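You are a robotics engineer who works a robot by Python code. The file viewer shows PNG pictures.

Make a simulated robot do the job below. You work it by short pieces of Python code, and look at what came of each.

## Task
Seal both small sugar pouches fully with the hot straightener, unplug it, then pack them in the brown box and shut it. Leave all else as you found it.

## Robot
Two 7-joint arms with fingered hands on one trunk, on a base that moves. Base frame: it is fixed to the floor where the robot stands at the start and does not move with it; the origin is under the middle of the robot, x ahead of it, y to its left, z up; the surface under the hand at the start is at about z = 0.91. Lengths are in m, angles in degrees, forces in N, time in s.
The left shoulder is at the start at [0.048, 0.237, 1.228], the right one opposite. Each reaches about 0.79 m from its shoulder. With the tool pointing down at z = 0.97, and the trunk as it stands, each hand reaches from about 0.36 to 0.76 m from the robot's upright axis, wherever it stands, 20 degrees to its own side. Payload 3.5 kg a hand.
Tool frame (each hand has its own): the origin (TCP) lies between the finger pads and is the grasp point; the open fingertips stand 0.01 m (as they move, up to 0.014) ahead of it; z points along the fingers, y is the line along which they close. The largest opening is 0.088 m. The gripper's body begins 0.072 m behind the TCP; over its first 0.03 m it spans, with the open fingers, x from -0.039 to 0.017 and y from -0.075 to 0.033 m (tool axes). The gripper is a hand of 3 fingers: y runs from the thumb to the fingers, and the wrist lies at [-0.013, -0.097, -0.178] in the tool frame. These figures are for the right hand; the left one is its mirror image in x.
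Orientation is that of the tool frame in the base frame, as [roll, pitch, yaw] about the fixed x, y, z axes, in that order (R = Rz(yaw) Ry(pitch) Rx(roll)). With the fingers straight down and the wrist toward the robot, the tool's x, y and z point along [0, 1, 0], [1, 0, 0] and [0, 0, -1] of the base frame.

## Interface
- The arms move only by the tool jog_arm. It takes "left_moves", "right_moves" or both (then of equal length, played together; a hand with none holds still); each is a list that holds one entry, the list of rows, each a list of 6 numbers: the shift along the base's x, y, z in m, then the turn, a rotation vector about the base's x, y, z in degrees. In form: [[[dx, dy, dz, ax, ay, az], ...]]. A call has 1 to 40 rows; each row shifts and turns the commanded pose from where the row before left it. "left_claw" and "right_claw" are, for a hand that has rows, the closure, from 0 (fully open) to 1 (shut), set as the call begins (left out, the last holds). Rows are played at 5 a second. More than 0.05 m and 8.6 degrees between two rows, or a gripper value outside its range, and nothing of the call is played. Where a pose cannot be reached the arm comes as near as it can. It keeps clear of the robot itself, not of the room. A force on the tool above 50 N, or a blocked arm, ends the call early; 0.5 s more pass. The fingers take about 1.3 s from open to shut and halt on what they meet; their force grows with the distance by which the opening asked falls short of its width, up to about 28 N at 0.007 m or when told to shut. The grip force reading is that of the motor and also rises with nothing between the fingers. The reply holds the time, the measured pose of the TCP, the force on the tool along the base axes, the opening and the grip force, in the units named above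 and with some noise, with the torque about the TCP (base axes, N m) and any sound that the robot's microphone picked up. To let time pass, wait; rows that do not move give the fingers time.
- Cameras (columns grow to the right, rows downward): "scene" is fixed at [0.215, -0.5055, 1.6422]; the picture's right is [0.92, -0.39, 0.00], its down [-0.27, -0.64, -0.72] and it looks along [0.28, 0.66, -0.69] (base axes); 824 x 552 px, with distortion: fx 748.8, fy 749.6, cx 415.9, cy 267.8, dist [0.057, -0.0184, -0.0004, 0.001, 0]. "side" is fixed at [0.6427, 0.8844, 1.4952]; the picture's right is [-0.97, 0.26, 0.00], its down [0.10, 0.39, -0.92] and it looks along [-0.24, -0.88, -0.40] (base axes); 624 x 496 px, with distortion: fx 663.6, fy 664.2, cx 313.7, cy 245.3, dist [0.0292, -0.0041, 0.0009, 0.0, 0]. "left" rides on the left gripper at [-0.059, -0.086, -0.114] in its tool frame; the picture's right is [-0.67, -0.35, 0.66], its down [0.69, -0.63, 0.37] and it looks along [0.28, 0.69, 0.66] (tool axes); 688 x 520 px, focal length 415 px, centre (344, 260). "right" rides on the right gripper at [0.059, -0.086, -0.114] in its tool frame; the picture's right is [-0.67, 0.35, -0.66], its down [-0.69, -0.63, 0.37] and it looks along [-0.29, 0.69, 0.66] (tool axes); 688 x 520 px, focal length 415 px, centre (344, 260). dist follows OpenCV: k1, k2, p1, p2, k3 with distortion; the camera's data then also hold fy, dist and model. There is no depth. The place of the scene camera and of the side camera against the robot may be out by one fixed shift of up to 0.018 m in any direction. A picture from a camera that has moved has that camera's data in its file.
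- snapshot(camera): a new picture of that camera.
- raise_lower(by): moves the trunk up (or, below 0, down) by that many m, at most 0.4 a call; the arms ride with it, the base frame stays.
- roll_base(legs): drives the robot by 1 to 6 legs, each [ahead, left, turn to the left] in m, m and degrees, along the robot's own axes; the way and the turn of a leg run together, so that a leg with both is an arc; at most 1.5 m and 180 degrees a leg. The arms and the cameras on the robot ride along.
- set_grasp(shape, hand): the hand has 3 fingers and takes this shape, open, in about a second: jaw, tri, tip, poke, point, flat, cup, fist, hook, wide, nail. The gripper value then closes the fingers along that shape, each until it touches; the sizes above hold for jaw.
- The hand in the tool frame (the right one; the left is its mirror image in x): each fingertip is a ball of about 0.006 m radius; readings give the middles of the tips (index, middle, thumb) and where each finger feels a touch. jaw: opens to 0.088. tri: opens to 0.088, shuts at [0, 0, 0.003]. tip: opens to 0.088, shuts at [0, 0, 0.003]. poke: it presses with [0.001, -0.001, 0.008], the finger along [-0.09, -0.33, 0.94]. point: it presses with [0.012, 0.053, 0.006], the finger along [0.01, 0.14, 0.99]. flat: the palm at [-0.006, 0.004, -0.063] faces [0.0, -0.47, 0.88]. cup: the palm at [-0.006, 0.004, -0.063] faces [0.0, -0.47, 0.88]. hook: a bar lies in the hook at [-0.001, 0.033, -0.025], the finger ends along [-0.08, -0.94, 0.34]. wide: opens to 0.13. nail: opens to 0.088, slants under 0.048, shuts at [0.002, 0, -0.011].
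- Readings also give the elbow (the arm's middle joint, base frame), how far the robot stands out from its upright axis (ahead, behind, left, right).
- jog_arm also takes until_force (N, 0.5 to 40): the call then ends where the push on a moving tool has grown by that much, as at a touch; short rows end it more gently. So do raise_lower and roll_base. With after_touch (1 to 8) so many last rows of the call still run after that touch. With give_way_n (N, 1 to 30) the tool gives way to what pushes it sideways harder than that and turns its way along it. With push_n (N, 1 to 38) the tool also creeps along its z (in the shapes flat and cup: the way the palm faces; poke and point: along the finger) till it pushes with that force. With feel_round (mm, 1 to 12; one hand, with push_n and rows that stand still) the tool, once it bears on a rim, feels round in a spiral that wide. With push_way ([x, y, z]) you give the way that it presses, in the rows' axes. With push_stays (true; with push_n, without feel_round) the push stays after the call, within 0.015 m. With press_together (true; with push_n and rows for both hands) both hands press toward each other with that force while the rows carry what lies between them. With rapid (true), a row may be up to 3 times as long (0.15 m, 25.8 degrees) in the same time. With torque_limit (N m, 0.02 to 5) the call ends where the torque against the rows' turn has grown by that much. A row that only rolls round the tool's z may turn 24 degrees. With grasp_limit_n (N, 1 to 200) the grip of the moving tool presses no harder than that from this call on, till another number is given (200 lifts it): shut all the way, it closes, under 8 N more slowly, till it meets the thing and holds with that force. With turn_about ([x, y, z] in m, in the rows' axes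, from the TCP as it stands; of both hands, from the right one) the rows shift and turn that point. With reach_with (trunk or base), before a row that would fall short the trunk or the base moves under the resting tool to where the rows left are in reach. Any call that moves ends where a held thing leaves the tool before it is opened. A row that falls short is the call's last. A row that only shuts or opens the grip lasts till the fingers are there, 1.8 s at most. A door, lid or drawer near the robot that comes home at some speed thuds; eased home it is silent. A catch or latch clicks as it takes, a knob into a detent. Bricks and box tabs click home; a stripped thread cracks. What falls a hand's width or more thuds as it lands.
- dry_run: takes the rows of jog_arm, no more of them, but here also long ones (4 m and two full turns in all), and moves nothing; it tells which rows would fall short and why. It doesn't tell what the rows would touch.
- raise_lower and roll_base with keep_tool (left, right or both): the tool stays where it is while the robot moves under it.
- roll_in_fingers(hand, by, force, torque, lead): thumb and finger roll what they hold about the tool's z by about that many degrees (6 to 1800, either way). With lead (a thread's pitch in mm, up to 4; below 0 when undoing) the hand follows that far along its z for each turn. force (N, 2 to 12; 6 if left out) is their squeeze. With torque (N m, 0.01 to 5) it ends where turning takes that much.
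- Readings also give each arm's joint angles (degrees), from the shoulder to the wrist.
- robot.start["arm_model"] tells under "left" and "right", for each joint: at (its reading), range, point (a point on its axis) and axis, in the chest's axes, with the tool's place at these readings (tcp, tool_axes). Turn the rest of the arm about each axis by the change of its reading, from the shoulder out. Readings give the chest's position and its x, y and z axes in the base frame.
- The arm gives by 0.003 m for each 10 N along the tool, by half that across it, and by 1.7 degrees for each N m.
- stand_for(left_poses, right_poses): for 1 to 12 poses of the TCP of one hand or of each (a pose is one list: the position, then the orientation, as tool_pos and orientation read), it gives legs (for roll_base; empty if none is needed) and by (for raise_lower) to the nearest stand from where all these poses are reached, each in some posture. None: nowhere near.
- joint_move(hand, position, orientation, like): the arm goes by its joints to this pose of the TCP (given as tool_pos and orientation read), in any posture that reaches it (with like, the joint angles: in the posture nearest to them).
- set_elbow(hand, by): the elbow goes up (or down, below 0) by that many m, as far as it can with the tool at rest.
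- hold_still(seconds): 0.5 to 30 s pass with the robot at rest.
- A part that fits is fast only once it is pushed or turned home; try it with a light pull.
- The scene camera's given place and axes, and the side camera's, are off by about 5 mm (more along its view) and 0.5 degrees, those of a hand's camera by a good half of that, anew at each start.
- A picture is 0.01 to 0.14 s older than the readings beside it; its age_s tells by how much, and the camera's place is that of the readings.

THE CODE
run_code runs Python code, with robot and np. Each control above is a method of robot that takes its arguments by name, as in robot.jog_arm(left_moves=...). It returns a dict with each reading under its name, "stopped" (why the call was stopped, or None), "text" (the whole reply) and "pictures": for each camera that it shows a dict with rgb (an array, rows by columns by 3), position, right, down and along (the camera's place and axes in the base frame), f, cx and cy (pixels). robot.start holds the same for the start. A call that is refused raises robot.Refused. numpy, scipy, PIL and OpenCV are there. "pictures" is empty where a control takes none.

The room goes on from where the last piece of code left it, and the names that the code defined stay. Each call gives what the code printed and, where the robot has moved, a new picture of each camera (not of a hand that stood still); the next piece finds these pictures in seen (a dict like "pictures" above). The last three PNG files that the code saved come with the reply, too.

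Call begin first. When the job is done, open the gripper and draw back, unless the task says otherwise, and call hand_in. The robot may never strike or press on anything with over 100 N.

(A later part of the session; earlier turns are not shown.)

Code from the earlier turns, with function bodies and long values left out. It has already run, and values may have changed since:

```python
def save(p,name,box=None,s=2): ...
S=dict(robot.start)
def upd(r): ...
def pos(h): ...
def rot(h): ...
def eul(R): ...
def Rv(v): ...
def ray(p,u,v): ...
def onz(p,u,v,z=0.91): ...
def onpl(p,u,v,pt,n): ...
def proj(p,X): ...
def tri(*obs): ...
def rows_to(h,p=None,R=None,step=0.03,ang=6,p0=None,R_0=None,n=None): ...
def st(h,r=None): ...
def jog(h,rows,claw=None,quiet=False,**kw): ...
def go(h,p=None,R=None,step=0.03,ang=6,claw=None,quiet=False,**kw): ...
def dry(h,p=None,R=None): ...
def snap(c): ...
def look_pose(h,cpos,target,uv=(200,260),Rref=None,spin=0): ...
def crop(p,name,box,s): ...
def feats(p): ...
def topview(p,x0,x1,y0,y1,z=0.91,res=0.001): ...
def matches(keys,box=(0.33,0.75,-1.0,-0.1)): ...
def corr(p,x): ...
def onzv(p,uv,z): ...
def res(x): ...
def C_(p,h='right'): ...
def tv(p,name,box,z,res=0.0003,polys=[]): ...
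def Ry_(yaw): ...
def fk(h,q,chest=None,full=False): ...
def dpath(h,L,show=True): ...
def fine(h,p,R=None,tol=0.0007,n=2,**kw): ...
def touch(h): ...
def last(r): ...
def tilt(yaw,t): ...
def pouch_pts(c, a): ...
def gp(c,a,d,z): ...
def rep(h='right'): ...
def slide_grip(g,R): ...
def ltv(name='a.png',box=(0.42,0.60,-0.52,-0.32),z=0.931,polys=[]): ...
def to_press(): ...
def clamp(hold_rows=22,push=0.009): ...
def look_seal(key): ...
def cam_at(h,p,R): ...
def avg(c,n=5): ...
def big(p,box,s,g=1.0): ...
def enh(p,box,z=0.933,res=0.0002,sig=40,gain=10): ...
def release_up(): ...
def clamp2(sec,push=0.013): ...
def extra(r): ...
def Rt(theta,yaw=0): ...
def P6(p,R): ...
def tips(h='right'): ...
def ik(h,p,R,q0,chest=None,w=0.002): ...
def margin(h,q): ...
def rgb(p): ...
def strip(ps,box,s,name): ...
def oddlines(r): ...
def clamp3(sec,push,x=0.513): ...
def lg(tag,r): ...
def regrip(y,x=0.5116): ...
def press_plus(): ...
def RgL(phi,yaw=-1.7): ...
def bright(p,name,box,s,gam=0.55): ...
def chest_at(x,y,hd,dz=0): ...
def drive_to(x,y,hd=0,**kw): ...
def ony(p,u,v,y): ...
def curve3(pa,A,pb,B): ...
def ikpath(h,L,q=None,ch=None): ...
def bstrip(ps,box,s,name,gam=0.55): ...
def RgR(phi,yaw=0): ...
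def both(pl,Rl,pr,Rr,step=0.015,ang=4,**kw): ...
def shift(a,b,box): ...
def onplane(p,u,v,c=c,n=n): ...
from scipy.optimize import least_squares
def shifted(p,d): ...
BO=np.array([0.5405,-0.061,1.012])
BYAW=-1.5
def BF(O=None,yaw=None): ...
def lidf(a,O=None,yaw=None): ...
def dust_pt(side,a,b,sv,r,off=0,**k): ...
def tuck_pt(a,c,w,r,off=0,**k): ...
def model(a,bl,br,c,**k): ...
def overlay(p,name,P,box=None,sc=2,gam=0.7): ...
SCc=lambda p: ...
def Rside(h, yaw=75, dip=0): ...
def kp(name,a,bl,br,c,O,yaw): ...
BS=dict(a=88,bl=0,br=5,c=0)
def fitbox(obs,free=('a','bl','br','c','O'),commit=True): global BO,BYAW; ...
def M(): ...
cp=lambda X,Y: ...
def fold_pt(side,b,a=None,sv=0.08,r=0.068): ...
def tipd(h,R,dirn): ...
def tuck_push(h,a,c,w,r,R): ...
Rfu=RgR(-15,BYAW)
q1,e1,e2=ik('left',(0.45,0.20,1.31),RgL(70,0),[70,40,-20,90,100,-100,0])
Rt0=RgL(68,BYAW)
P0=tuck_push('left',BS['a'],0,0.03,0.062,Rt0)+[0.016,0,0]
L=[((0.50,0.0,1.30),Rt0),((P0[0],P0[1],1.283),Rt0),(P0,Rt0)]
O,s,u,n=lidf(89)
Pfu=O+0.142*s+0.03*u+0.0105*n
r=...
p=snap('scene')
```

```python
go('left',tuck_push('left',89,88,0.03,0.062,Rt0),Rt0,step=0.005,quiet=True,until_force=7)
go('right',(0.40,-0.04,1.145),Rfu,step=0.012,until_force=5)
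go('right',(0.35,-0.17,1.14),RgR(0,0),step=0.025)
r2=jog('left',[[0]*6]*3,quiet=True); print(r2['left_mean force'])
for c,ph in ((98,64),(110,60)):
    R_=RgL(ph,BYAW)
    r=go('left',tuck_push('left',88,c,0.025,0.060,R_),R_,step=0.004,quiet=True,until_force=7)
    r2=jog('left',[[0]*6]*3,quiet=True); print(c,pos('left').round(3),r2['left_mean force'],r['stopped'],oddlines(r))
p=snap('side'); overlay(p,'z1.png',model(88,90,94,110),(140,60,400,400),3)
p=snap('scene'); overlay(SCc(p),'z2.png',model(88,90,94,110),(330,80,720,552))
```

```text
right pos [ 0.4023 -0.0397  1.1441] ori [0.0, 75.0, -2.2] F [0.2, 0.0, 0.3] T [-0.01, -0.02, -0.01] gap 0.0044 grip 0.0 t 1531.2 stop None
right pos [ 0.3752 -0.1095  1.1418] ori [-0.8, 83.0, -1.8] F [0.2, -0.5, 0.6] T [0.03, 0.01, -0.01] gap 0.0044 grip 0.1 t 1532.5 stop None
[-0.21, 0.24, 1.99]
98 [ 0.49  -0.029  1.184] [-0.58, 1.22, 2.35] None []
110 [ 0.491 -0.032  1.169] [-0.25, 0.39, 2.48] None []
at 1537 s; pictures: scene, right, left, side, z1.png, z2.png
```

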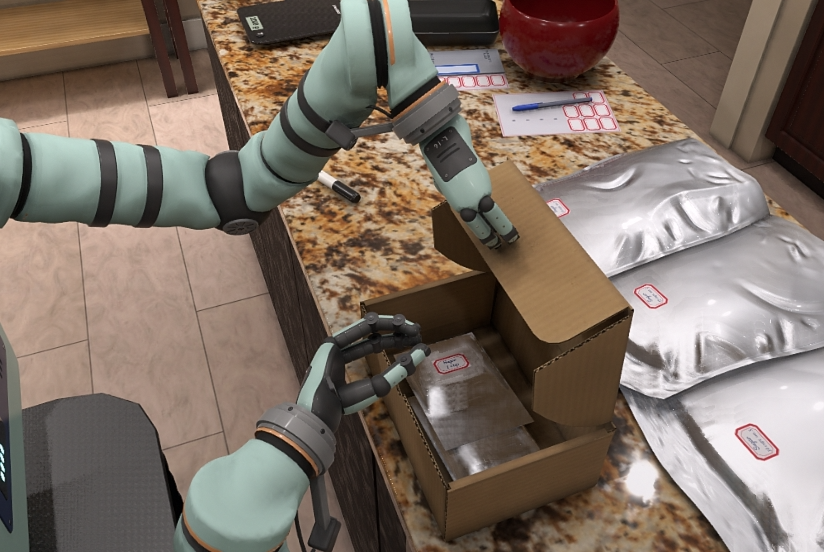

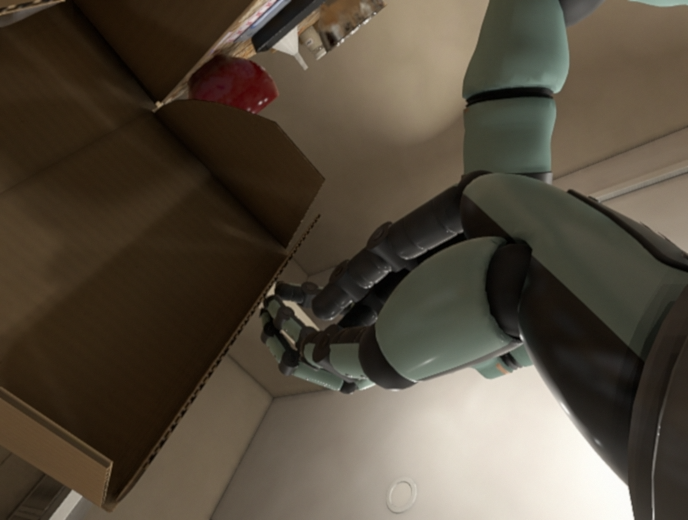

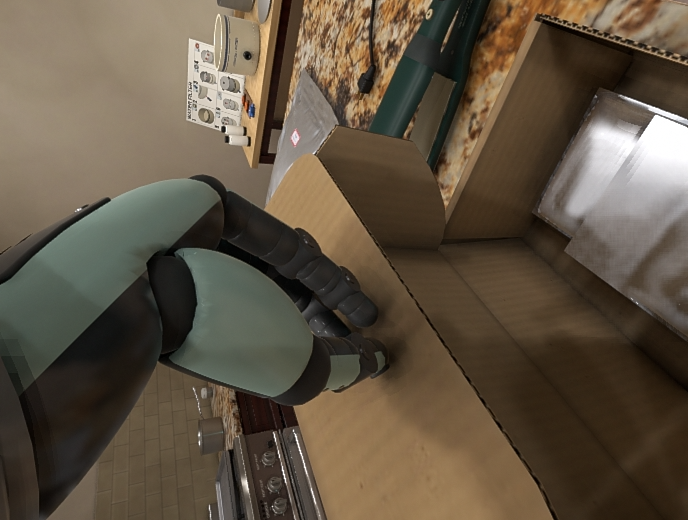

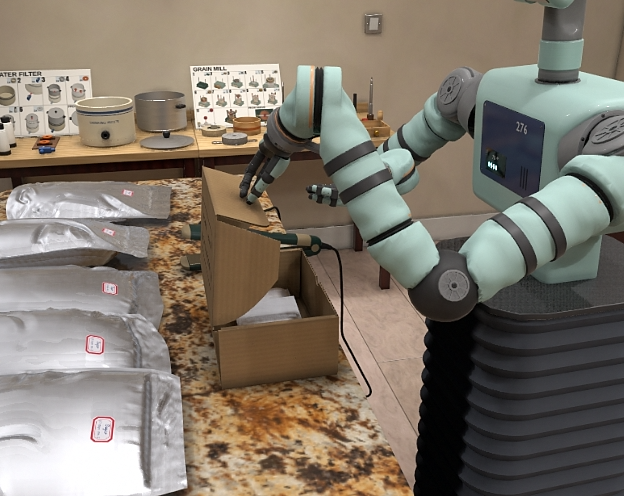

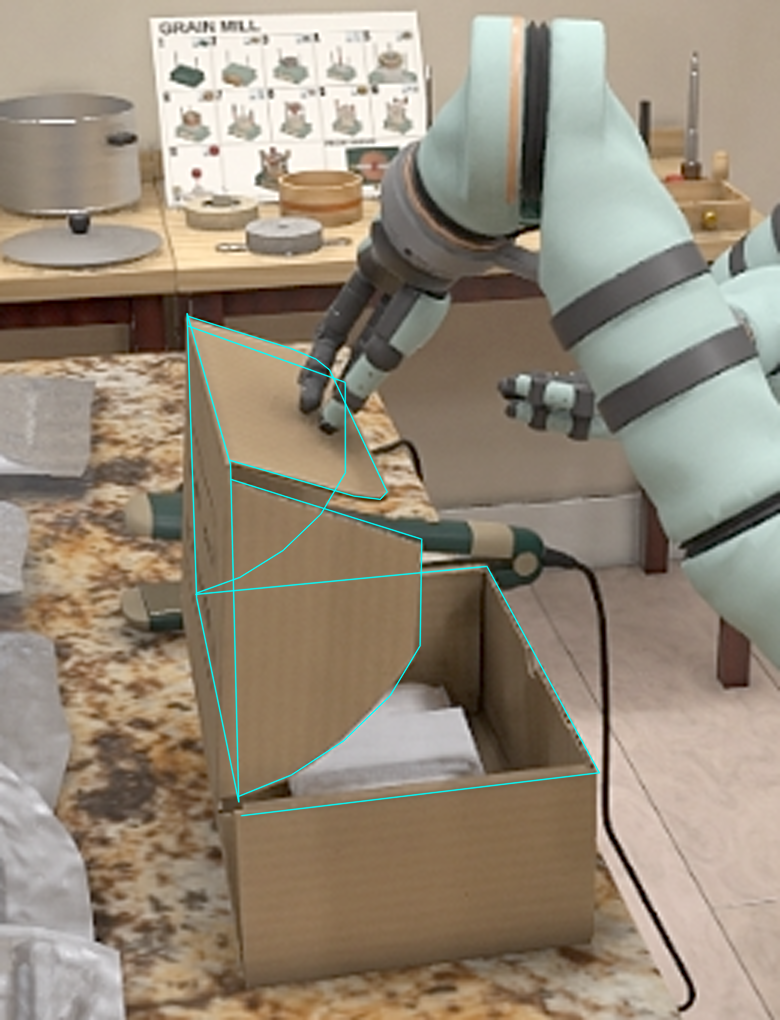

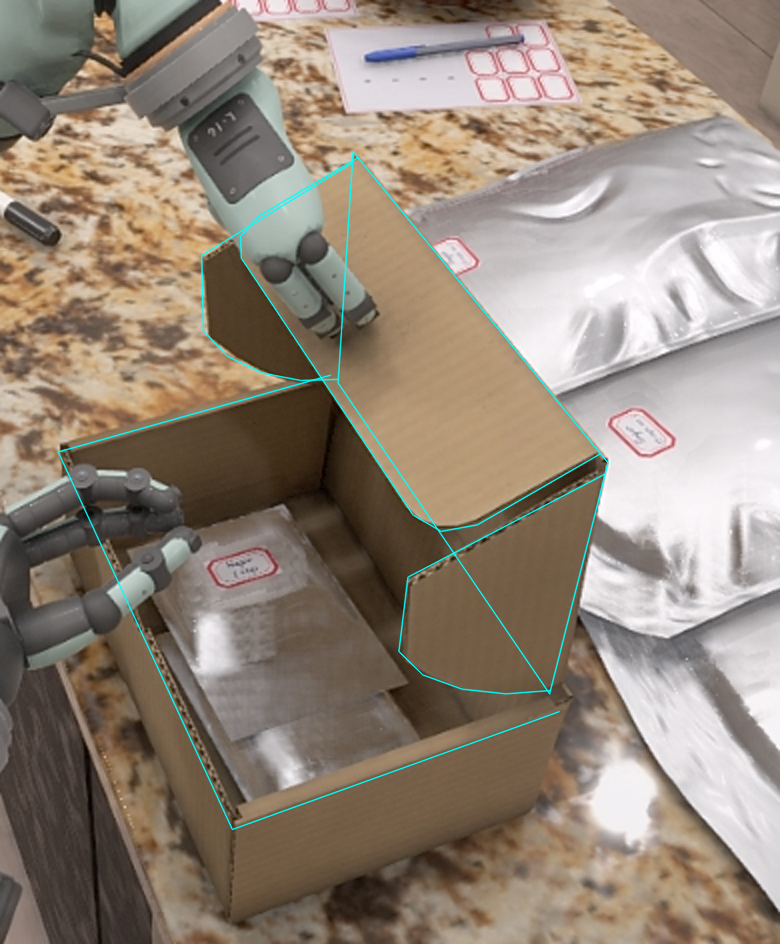

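```python
for c,ph in ((118,57),(126,54),(134,51),(141,49)):
    R_=RgL(ph,BYAW)
    r=go('left',tuck_push('left',88,c,0.025,0.060,R_),R_,step=0.004,quiet=True,until_force=6)
    r2=jog('left',[[0]*6]*4,quiet=True); print(c,pos('left').round(3),r2['left_mean force'],r['stopped'],oddlines(r))
    if r['stopped'] or np.linalg.norm(r2['left_mean force'])>7: break
p=snap('side'); overlay(p,'z1.png',model(88,90,94,c),(140,60,400,400),3)
p=snap('scene'); overlay(SCc(p),'z2.png',model(88,90,94,c),(330,80,720,552))
```

```text
118 [ 0.495 -0.029  1.162] [-0.34, -0.39, 2.49] None []
126 [ 0.496 -0.03   1.153] [-0.47, -0.02, 2.56] None []
134 [ 0.503 -0.031  1.147] [-0.69, 0.11, 2.89] None []
141 [ 0.504 -0.031  1.14 ] [-0.77, -0.31, 2.16] None []
at 1545 s; pictures: scene, left, side, z1.png, z2.png
```

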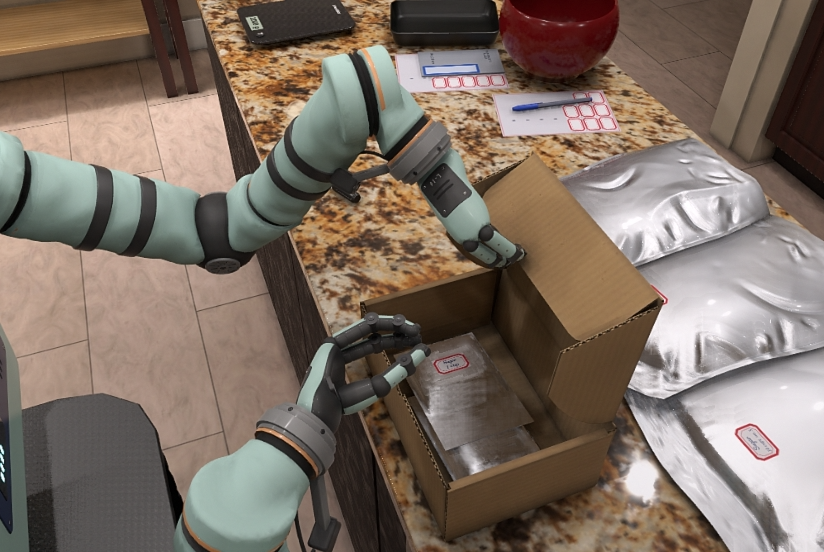

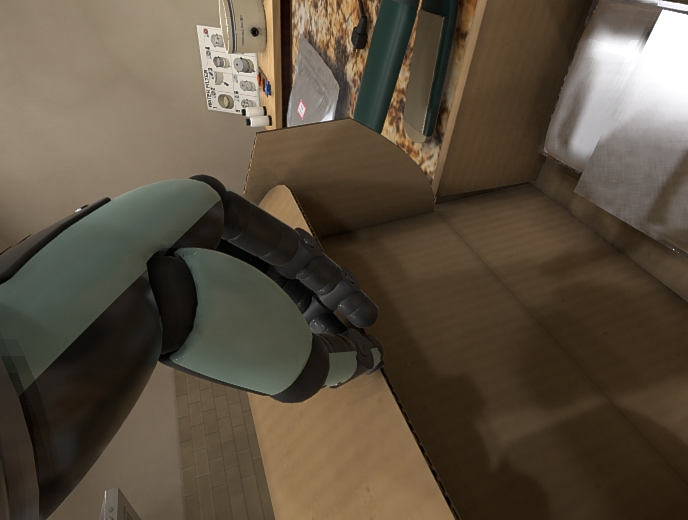

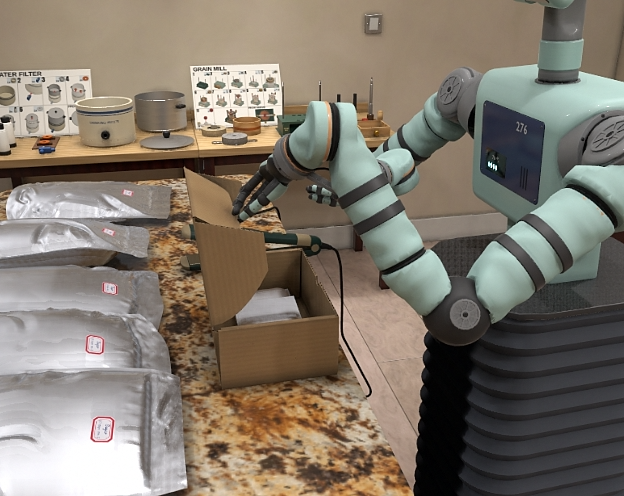

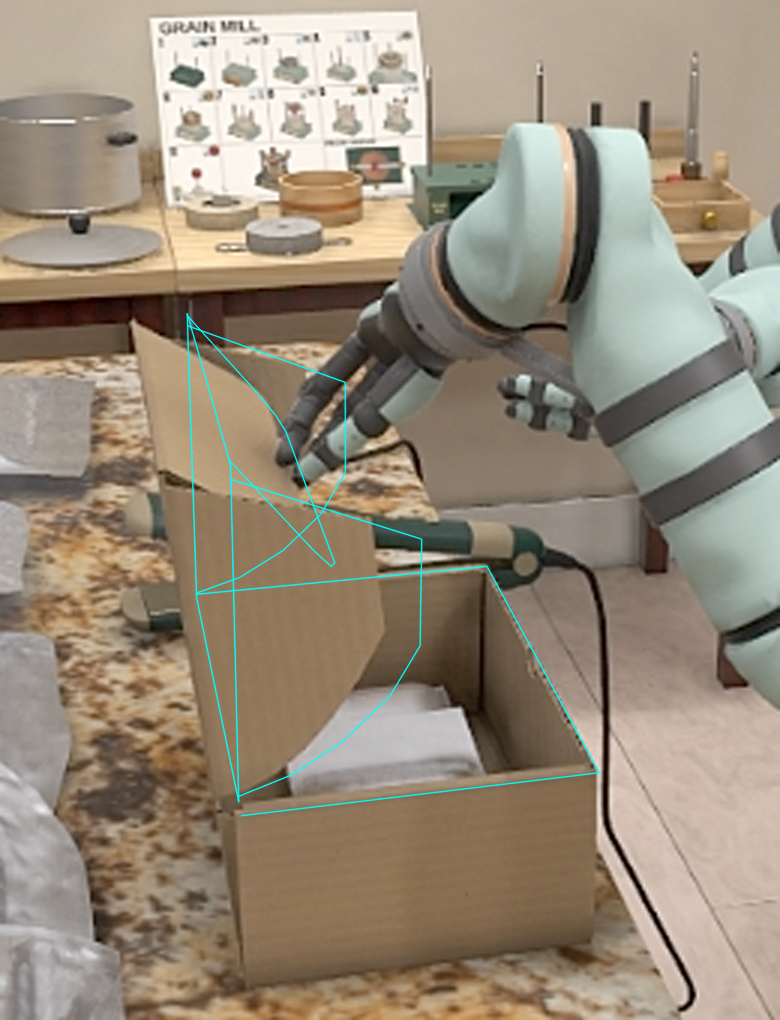

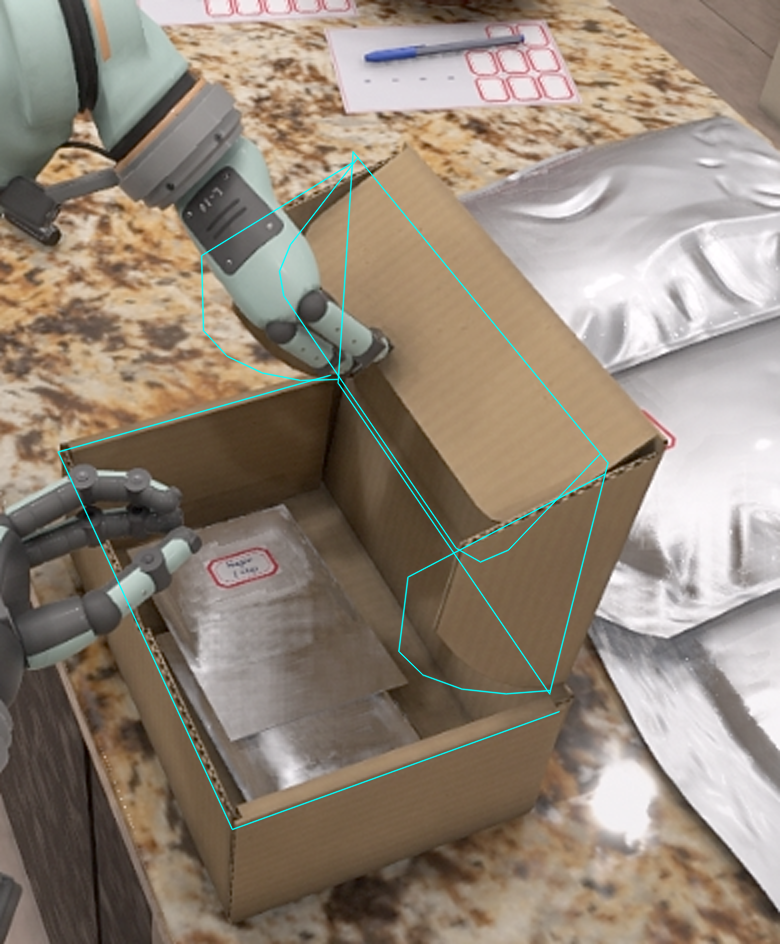

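```python
go('left',(0.485,-0.031,1.175),RgL(52,BYAW),step=0.005,quiet=True)
go('left',(0.44,-0.02,1.23),RgL(55,BYAW),step=0.012,quiet=True)
go('left',(0.40,0.10,1.25),RgL(55,BYAW),step=0.025)
robot.hold_still(seconds=1)
q=avg('side',2); crop(q,'z1.png',(140,120,400,400),4)
p=avg('scene',2); crop(p,'z2.png',(330,80,720,552),2)
```

```text
left pos [0.4025 0.0995 1.2497] ori [180.0, -35.1, -1.7] F [0.0, 0.7, 0.8] T [-0.01, 0.02, -0.01] gap 0.0033 grip 0.1 t 1550.8 stop None
at 1552 s; pictures: scene, left, side, z1.png, z2.png
```

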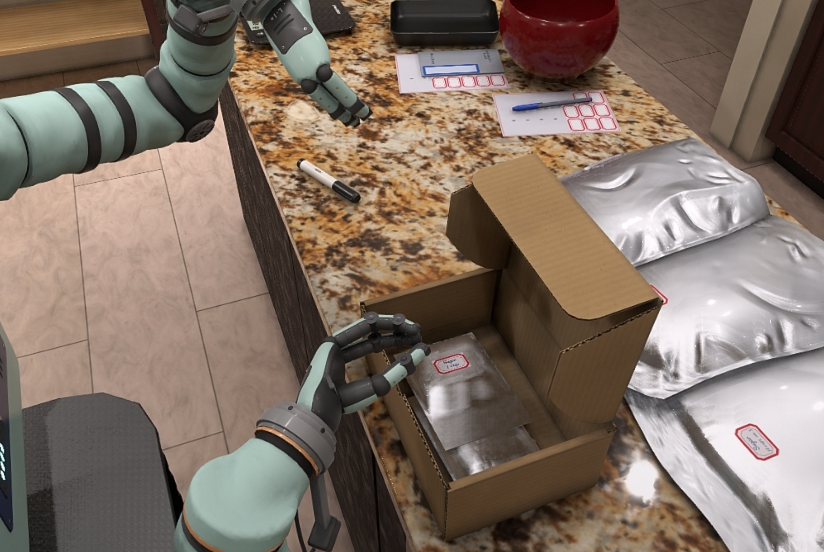

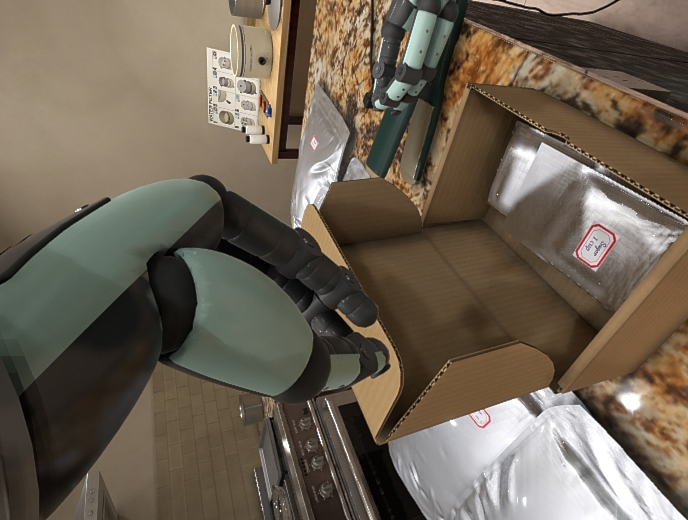

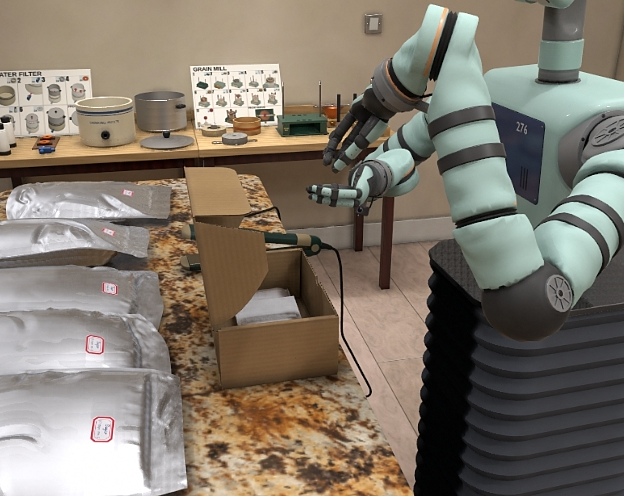

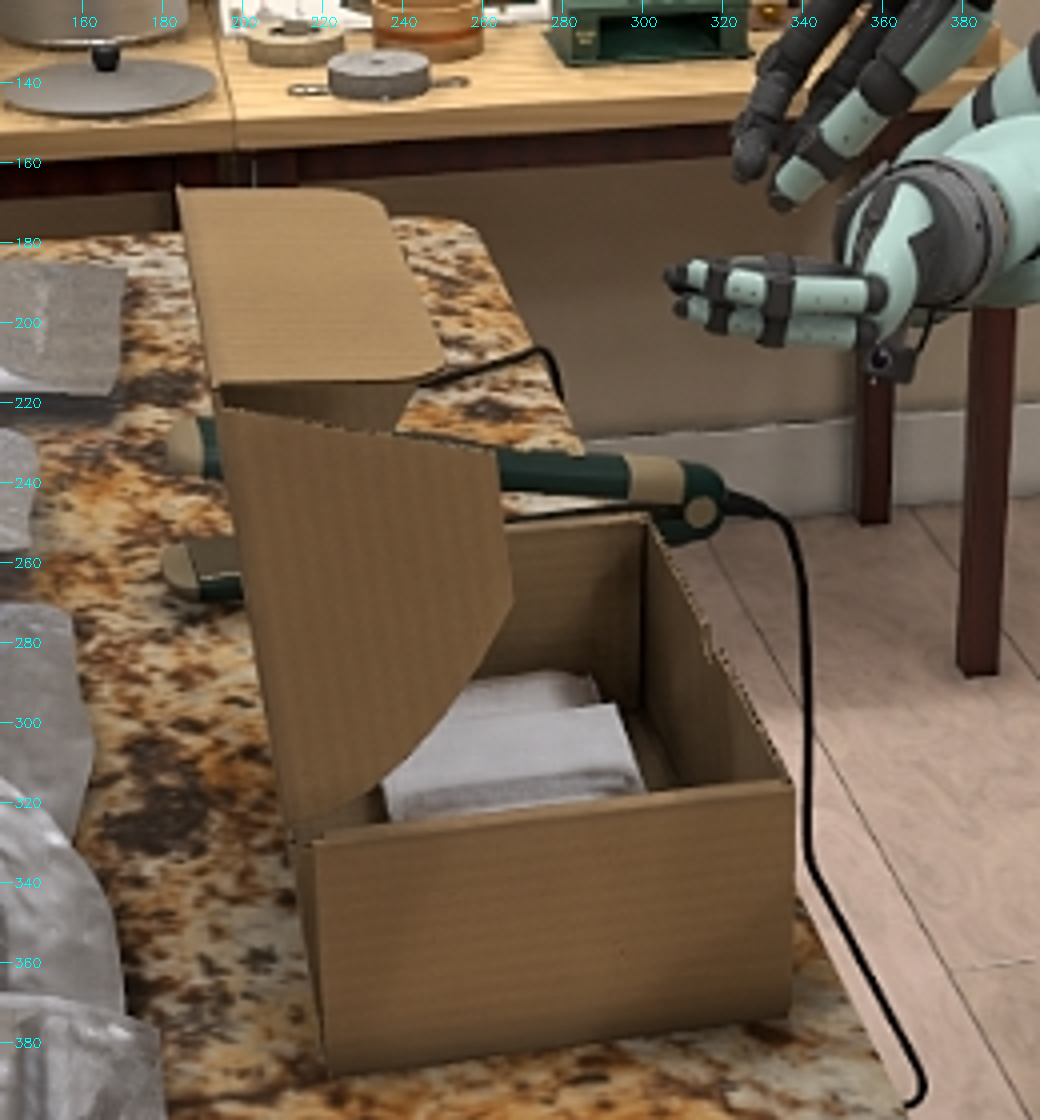

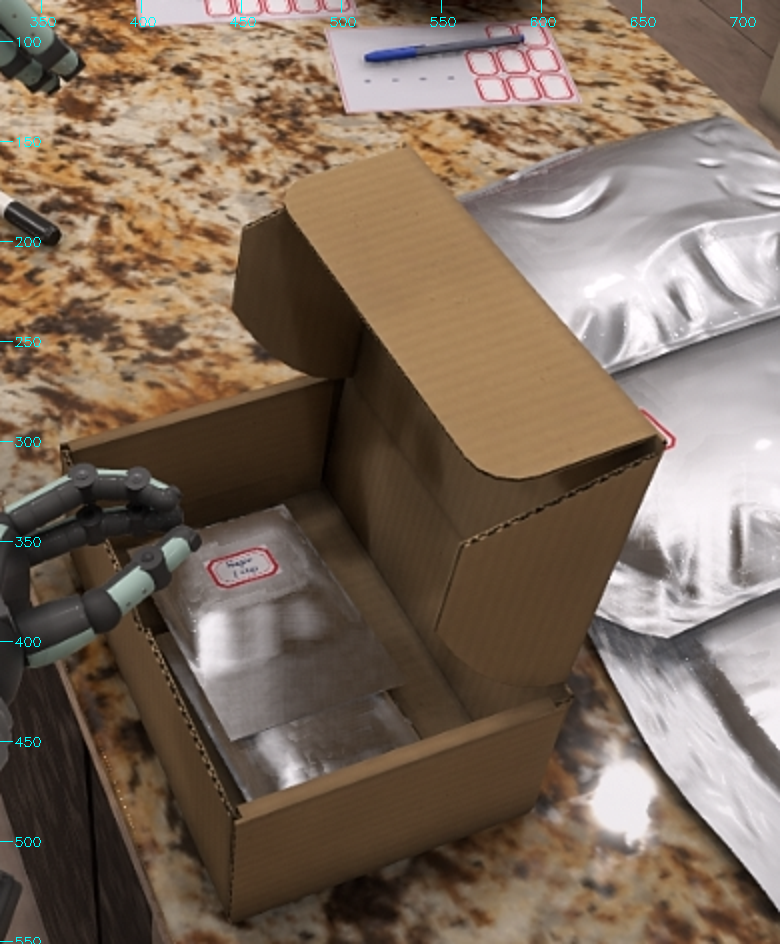

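```python
HD=0.007
def fit2(obs,free=('a','bl','br','c','O','hd')):
    global BO,BYAW,HD
    x0=np.array([BS['a'],BS['bl'],BS['br'],BS['c'],BO[0]*1000,BO[1]*1000,BYAW,HD*1000])
    w=np.array([0.02 if k in free else 10 for k in ('a','bl','br','c','O','O','O','hd')])
    def f(x):
        O=np.array([x[4]/1000,x[5]/1000,BO[2]]); ff=BF(O,x[6])[1]
        return np.r_[np.concatenate([proj(p,kp(nm,*x[:4],O if nm in('FL','FR','BL','BR') else O-ff*x[7]/1000,x[6]))[0]-uv for p,nm,uv in obs]),(x-x0)*w]
    s=least_squares(f,x0); x=s.x
    print(dict(zip(('a','bl','br','c','Ox','Oy','yaw','hd'),x.round(1).tolist())),'res',np.abs(s.fun[:-8]).reshape(-1,2).max(1).round(1))
    BS.update(a=x[0],bl=x[1],br=x[2],c=x[3]); BO=np.array([x[4]/1000,x[5]/1000,BO[2]]); BYAW=x[6]; HD=x[7]/1000
def OH(hd=None): return BO-BF()[1]*(HD if hd is None else hd)
def M2(a=None,c=None,hd=None):
    a=BS['a'] if a is None else a; c=BS['c'] if c is None else c
    return model(a,BS['bl'],BS['br'],c,O=OH(hd))[:-1]+[model(a,0,0,0)[-1]]
sp=lambda X,Y:(140+X/4-0.375,120+Y/4-0.375)
ps=SCc(p); qs=SCc(q); BS.update(c=98,a=96)
fit2([(ps,'dLt',cp(243,226)),(ps,'dLb',cp(233,305)),(ps,'tL',cp(408,147)),(ps,'tR',cp(656,435)),(ps,'dRt',cp(461,544)),(ps,'dRb',cp(438,624)),(ps,'FR',cp(233,820)),(ps,'FL',cp(62,444)),(ps,'tipR',cp(486,475)),(ps,'tipL',cp(290,187)),
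      (qs,'dLt',sp(497,449)),(qs,'dLb',sp(513,603)),(qs,'tL',sp(213,387)),(qs,'tR',sp(178,186)),(qs,'hL',sp(288,828)),(qs,'BL',sp(315,841)),(qs,'FL',sp(792,782)),(qs,'FR',sp(650,513)),(qs,'tipL',sp(436,374)),(qs,'tipR',sp(374,198))])
overlay(qs,'z1.png',M2(),(140,120,400,400),4)
def lid_push(h,a,sv,w,R,hd=None):
    O,s,u,n=lidf(a,O=OH(hd)); return O+sv*s+w*u-n*(tipd(h,R,n)+0.001)
Rc=RgR(80,BYAW); P0=lid_push('right',BS['a'],0.148,-0.01,Rc)+[0.014,0,0]; print(P0)
L=[((0.40,-0.20,1.22),RgR(50,0)),((0.50,-0.12,1.24),Rc),((P0[0],P0[1],1.215),Rc),(P0,Rc)]
dpath('right',L); ikpath('right',L); print(S['right_joint angles'])
```

```text
{'a': 94.5, 'bl': 89.4, 'br': 91.4, 'c': 100.5, 'Ox': 557.7, 'Oy': -53.1, 'yaw': -2.0, 'hd': 8.8} res [0.9 1.  2.8 2.7 1.1 1.6 1.9 1.1 2.4 4.2 3.3 3.2 4.3 1.9 2.5 2.2 1.9 2.  1.9 4. ]
[ 0.6042 -0.0642  1.1586]
9 right hand would fall short: row 1, 2, 3, 4, 5, 6, 7, 8, 9 (row 1: joint 4 at its end (1 is at the shoulder); short by 0.03 m and 14.0 degrees; another posture of the arm reaches the last pose; with reach_with the robot looks for a place from which the rows are in reach)
   [ 64.  72. -30. 129. 106. -74.  -9.] 0.0 0.0 15 [ 0.19 -0.54  1.25] [ 0.3  -0.3   1.36]
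   [ 89.  43. -45.  77. 131. -98.  -7.] 0.0 0.0 33 [ 0.3  -0.4   1.29] [ 0.48 -0.22  1.42]
   [106.  14. -51.  11. 132. -98. -41.] 0.003 0.9 9 [ 0.3  -0.23  1.33] [ 0.58 -0.16  1.39]
   [ 97.  17. -53.  23. 129. -91. -40.] 0.0 0.0 21 [ 0.31 -0.25  1.29] [ 0.58 -0.16  1.34]
[29.1, 41.0, -51.3, 144.1, -9.7, -59.3, -15.3]
at 1552 s; pictures: scene, side, z1.png
```

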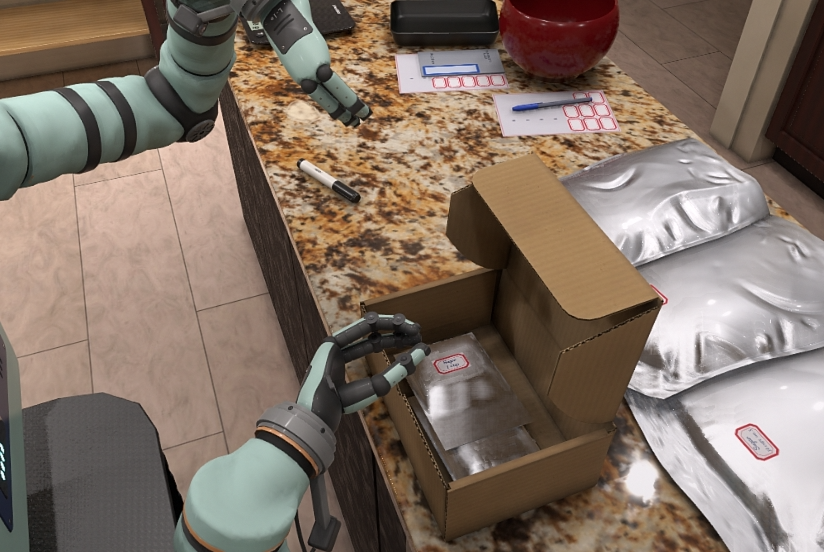

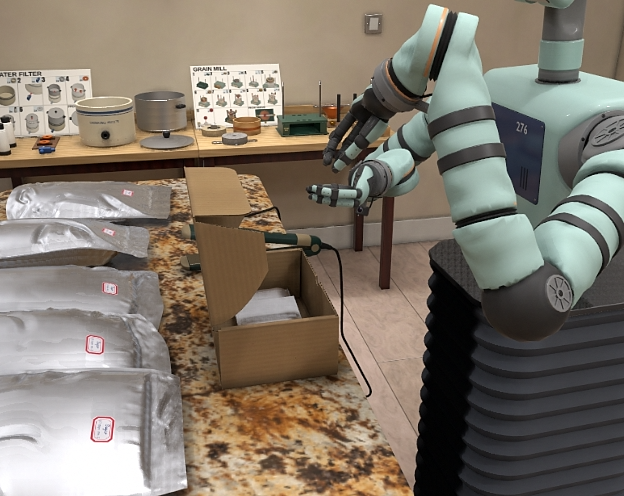

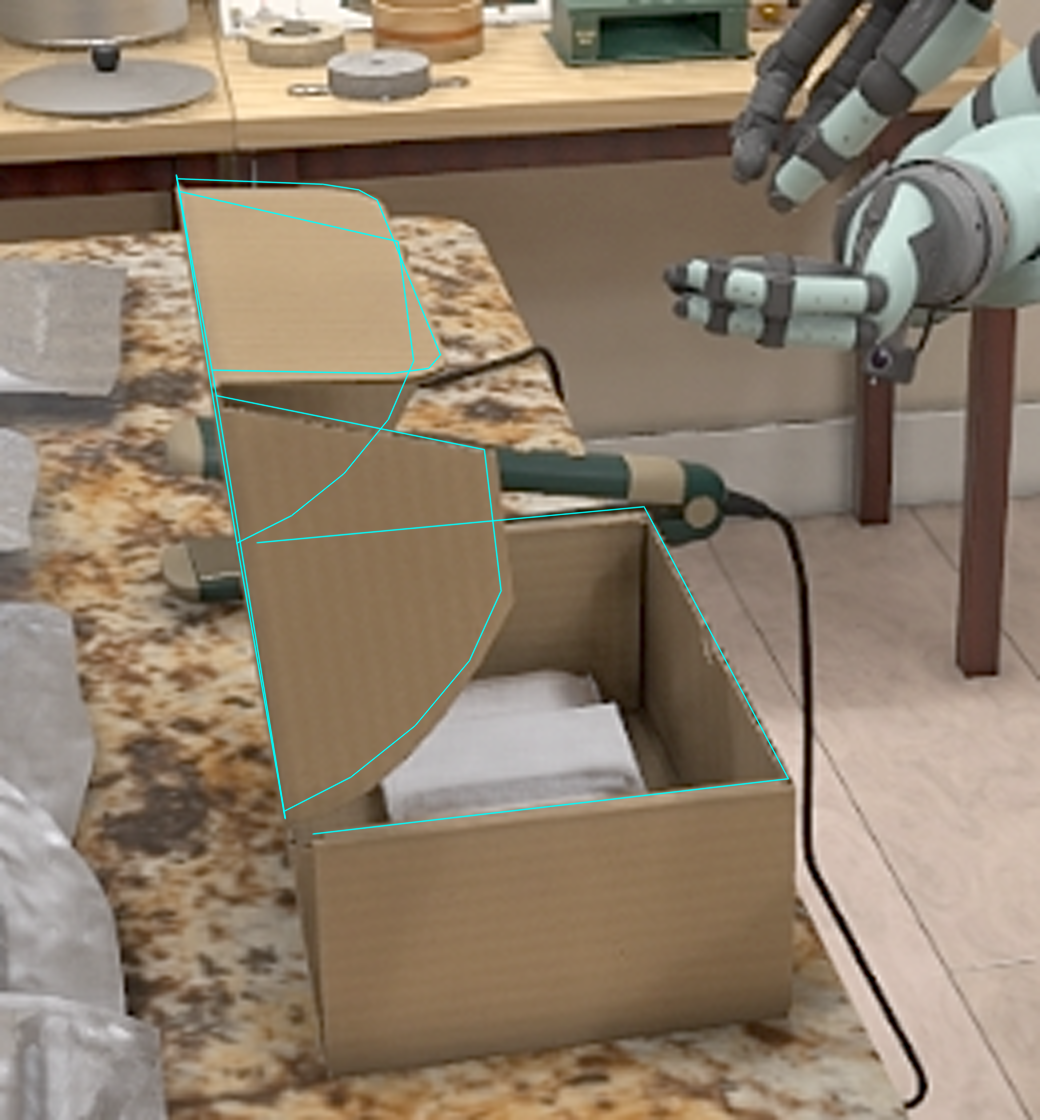

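```python
Rb=RgR(12,BYAW)
dpath('right',[((0.355,-0.09,1.05),Rb),((0.355,-0.06,0.98),Rb)])
go('right',(0.355,-0.09,1.05),Rb,step=0.02); go('right',(0.352,-0.06,0.98),Rb,step=0.015)
r=go('right',(0.38,-0.06,0.98),Rb,step=0.002,until_force=1.2); print(S['right_joint angles'])
if r['stopped']: jog('right',[[-0.002,0,0,0,0,0]])
Rc=RgL(78,BYAW); P0=lid_push('left',BS['a'],0.15,0.0,Rc)+[0.014,0,0]; print(P0)
L=[((0.50,-0.02,1.25),Rc),((P0[0],P0[1],1.215),Rc),(P0,Rc)]
dpath('left',L); ikpath('left',L)
```

```text
3 every row is in reach
right pos [ 0.3551 -0.0865  1.0498] ori [180.0, 78.2, 177.9] F [-0.2, 0.2, -0.3] T [0.02, 0.0, 0.01] gap 0.0044 grip 0.0 t 1553.2 stop None
right pos [ 0.3514 -0.061   0.9805] ori [179.2, 77.8, 177.4] F [-0.4, -0.2, -0.4] T [0.02, 0.0, 0.02] gap 0.0044 grip 0.1 t 1554.6 stop None
right pos [ 0.3702 -0.0615  0.9784] ori [179.3, 77.7, 177.7] F [-0.3, -0.6, 0.3] T [0.01, 0.0, 0.01] gap 0.0045 grip 0.0 t 1557.2 stop stopped in row 11 (right hand): the force on the tool changed by as much as was asked; the commanded pose now lies on the row's line, as far along as the tool got
[20.6, 30.6, -60.6, 126.2, -16.5, -53.7, -8.9]
right pos [ 0.3683 -0.0607  0.9791] ori [179.4, 77.8, 177.2] F [-0.2, -0.3, -0.6] T [-0.03, 0.02, -0.01] gap 0.0045 grip 0.1 t 1557.9 stop None
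[ 0.6045 -0.0542  1.1606]
4 left hand would fall short: row 3 (row 3: the arm is stretched; short by 0.005 m and 0.0 degrees; another posture of the arm reaches the last pose; with reach_with the robot looks for a place from which the rows are in reach)
   [  81.   22.  -15.   74.  121. -130.    6.] 0.0 0.0 34 [0.32 0.2  1.22] [0.48 0.08 1.43]
   [ 104.   11.  -17.   11.  101. -103.  -43.] 0.003 1.0 9 [0.3  0.11 1.33] [0.58 0.04 1.39]
   [  94.   11.  -18.   22.  100. -102.  -41.] 0.0 0.0 20 [0.31 0.12 1.28] [0.58 0.04 1.34]
at 1558 s; pictures: scene, right, side
```

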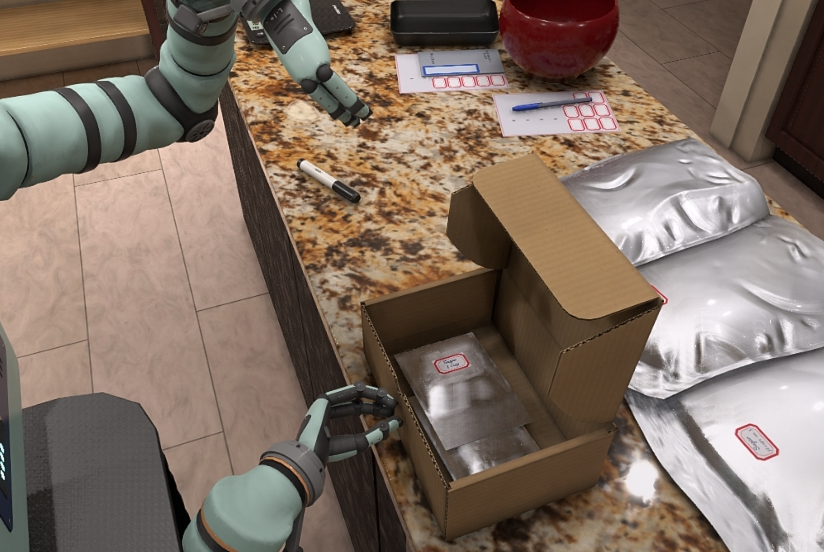

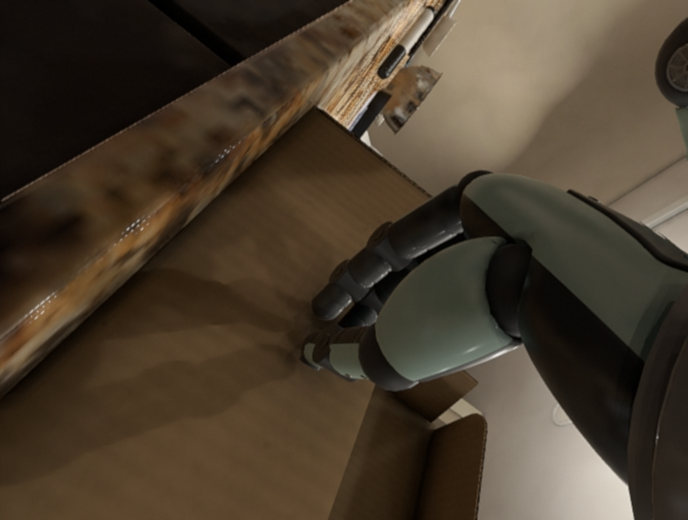

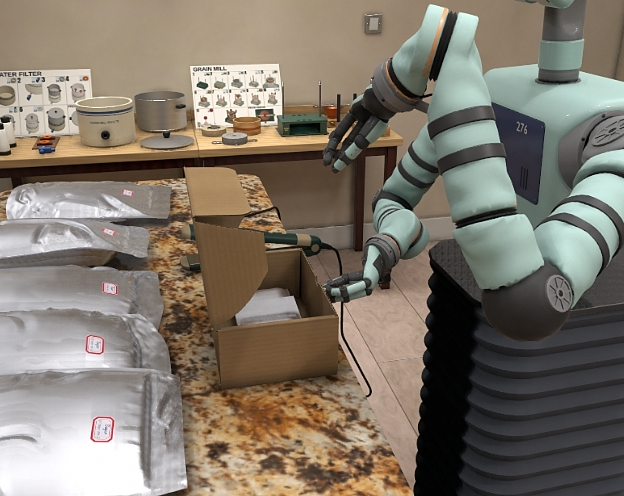

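```python
Rc=RgL(73,BYAW); P0=lid_push('left',BS['a'],0.152,0.0,Rc)+[0.014,0,0]
L=[((0.50,-0.02,1.25),Rc),((P0[0],P0[1],1.21),Rc),(P0,Rc)]
go('left',*L[0],step=0.03,quiet=True); go('left',*L[1],step=0.015); go('left',*L[2],step=0.01,until_force=2.5)
for a_,ph in ((92,73),(84,75),(76,77),(68,79),(60,80)):
    R_=RgL(ph,BYAW)
    r=go('left',lid_push('left',a_,0.148,0.0,R_,hd=0.005),R_,step=0.005,quiet=True,until_force=6)
    r2=jog('left',[[0]*6]*3,quiet=True); print(a_,pos('left').round(3),r2['left_mean force'],r2['right_mean force'],r['stopped'],oddlines(r))
    if r['stopped']: break
q=snap('side'); overlay(q,'z1.png',M2(a=a_,hd=0.004),(140,120,400,400),4)
p=snap('scene'); overlay(SCc(p),'z2.png',M2(a=a_,hd=0.004),(330,130,680,552))
```

```text
left pos [ 0.6028 -0.0538  1.2099] ori [179.9, -17.0, -1.9] F [0.3, -0.4, 0.0] T [-0.01, -0.01, -0.02] gap 0.0033 grip 0.1 t 1561.8 stop None
left pos [ 0.6056 -0.0547  1.1624] ori [179.9, -17.1, -1.9] F [-0.2, -0.2, 0.4] T [0.02, -0.04, -0.01] gap 0.0033 grip 0.1 t 1564.1 stop None
92 [ 0.58  -0.055  1.157] [0.47, -0.38, 1.01] [0.05, -0.02, 0.03] None []
84 [ 0.56  -0.052  1.162] [0.99, 0.14, 0.25] [-0.11, -0.25, -0.04] None []
76 [ 0.541 -0.052  1.159] [1.29, -0.28, -0.25] [-0.14, 0.1, -0.33] None []
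68 [ 0.52  -0.051  1.154] [1.71, 0.07, 0.61] [-0.09, 0.07, -0.11] None []
60 [ 0.501 -0.053  1.147] [1.91, 0.62, 0.69] [0.14, 0.1, -0.14] None []
at 1576 s; pictures: scene, left, side, z1.png, z2.png
```

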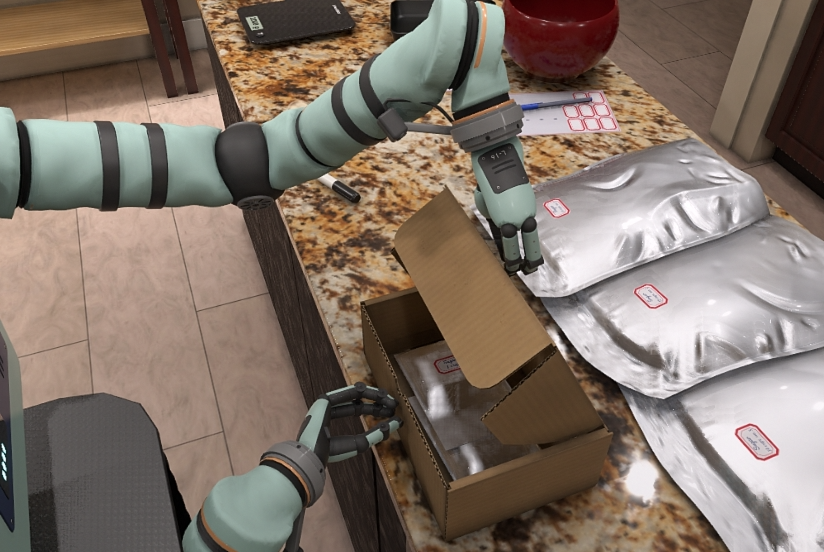

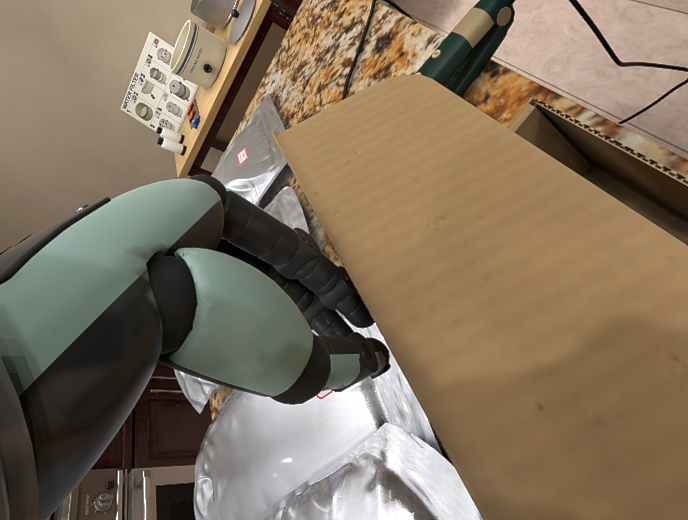

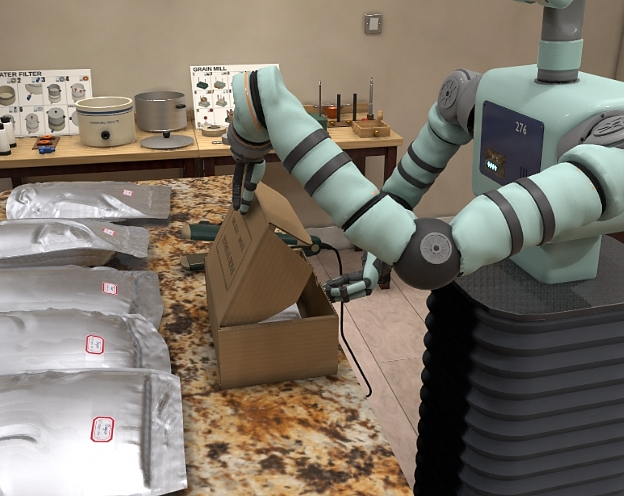

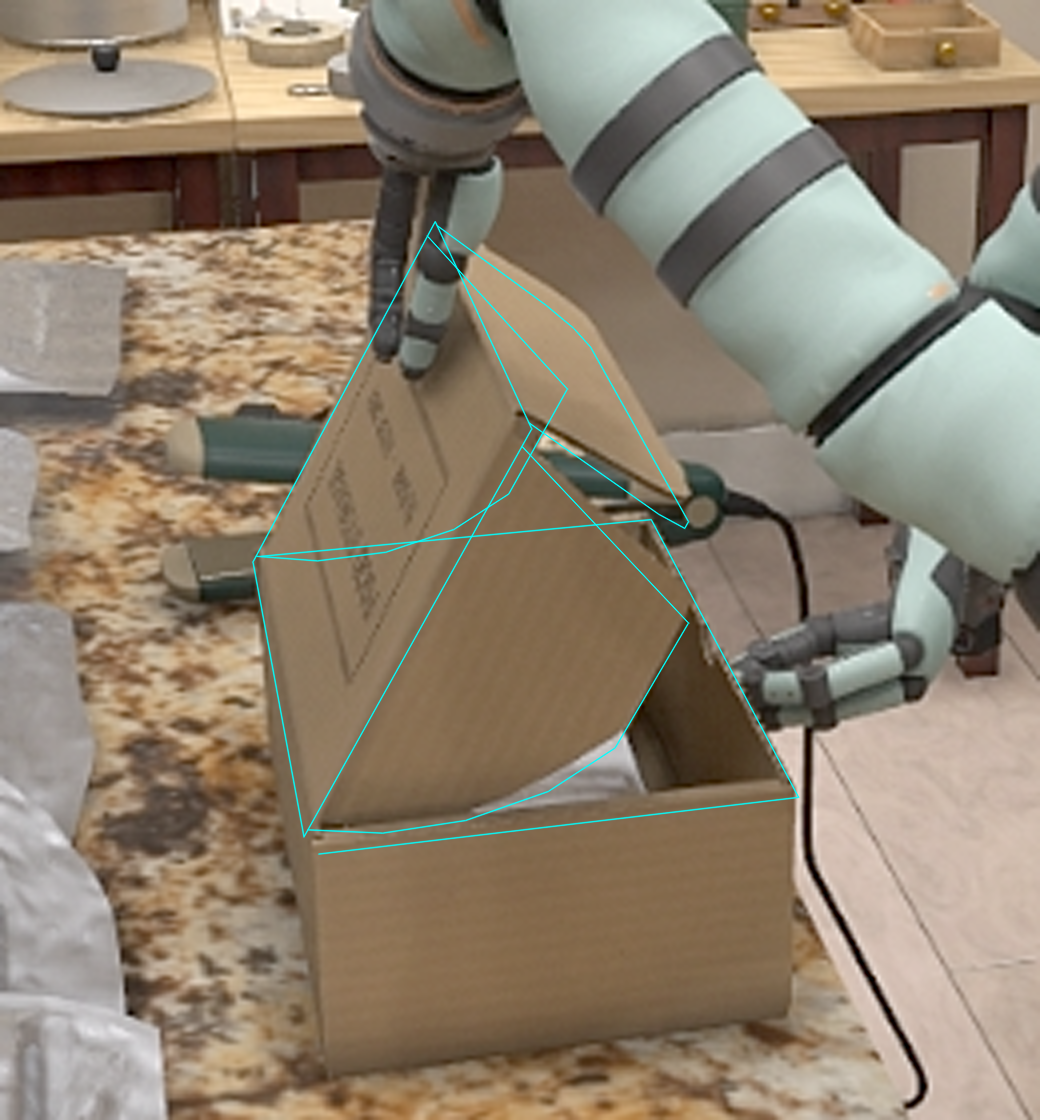

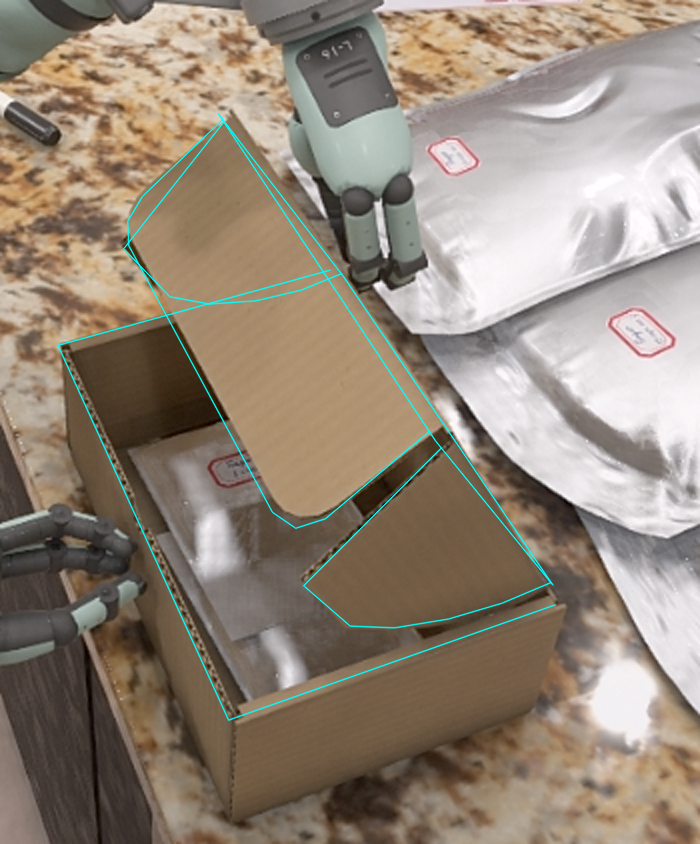

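```python
HD=0.003; BO=BO+[0,-0.003,0]
for a_,ph in ((52,80),(45,80),(38,80)):
    R_=RgL(ph,BYAW)
    r=go('left',lid_push('left',a_,0.145,0.0,R_),R_,step=0.005,quiet=True,until_force=5)
    r2=jog('left',[[0]*6]*3,quiet=True); print(a_,pos('left').round(3),r2['left_mean force'],r2['right_mean force'],r['stopped'],oddlines(r))
    if r['stopped']: break
q=snap('side'); overlay(q,'z1.png',M2(a=a_),(180,170,400,400),4)
p=snap('scene'); overlay(SCc(p),'z2.png',M2(a=a_),(330,180,680,552))
```

```text
52 [ 0.482 -0.052  1.135] [1.47, 0.18, 1.31] [-0.12, 0.17, -0.6] None []
45 [ 0.468 -0.053  1.126] [1.05, 0.5, 1.18] [0.22, -0.05, 0.05] None []
38 [ 0.455 -0.052  1.111] [1.36, -0.32, 1.16] [-0.29, -0.36, 0.04] None []
at 1582 s; pictures: scene, left, side, z1.png, z2.png
```

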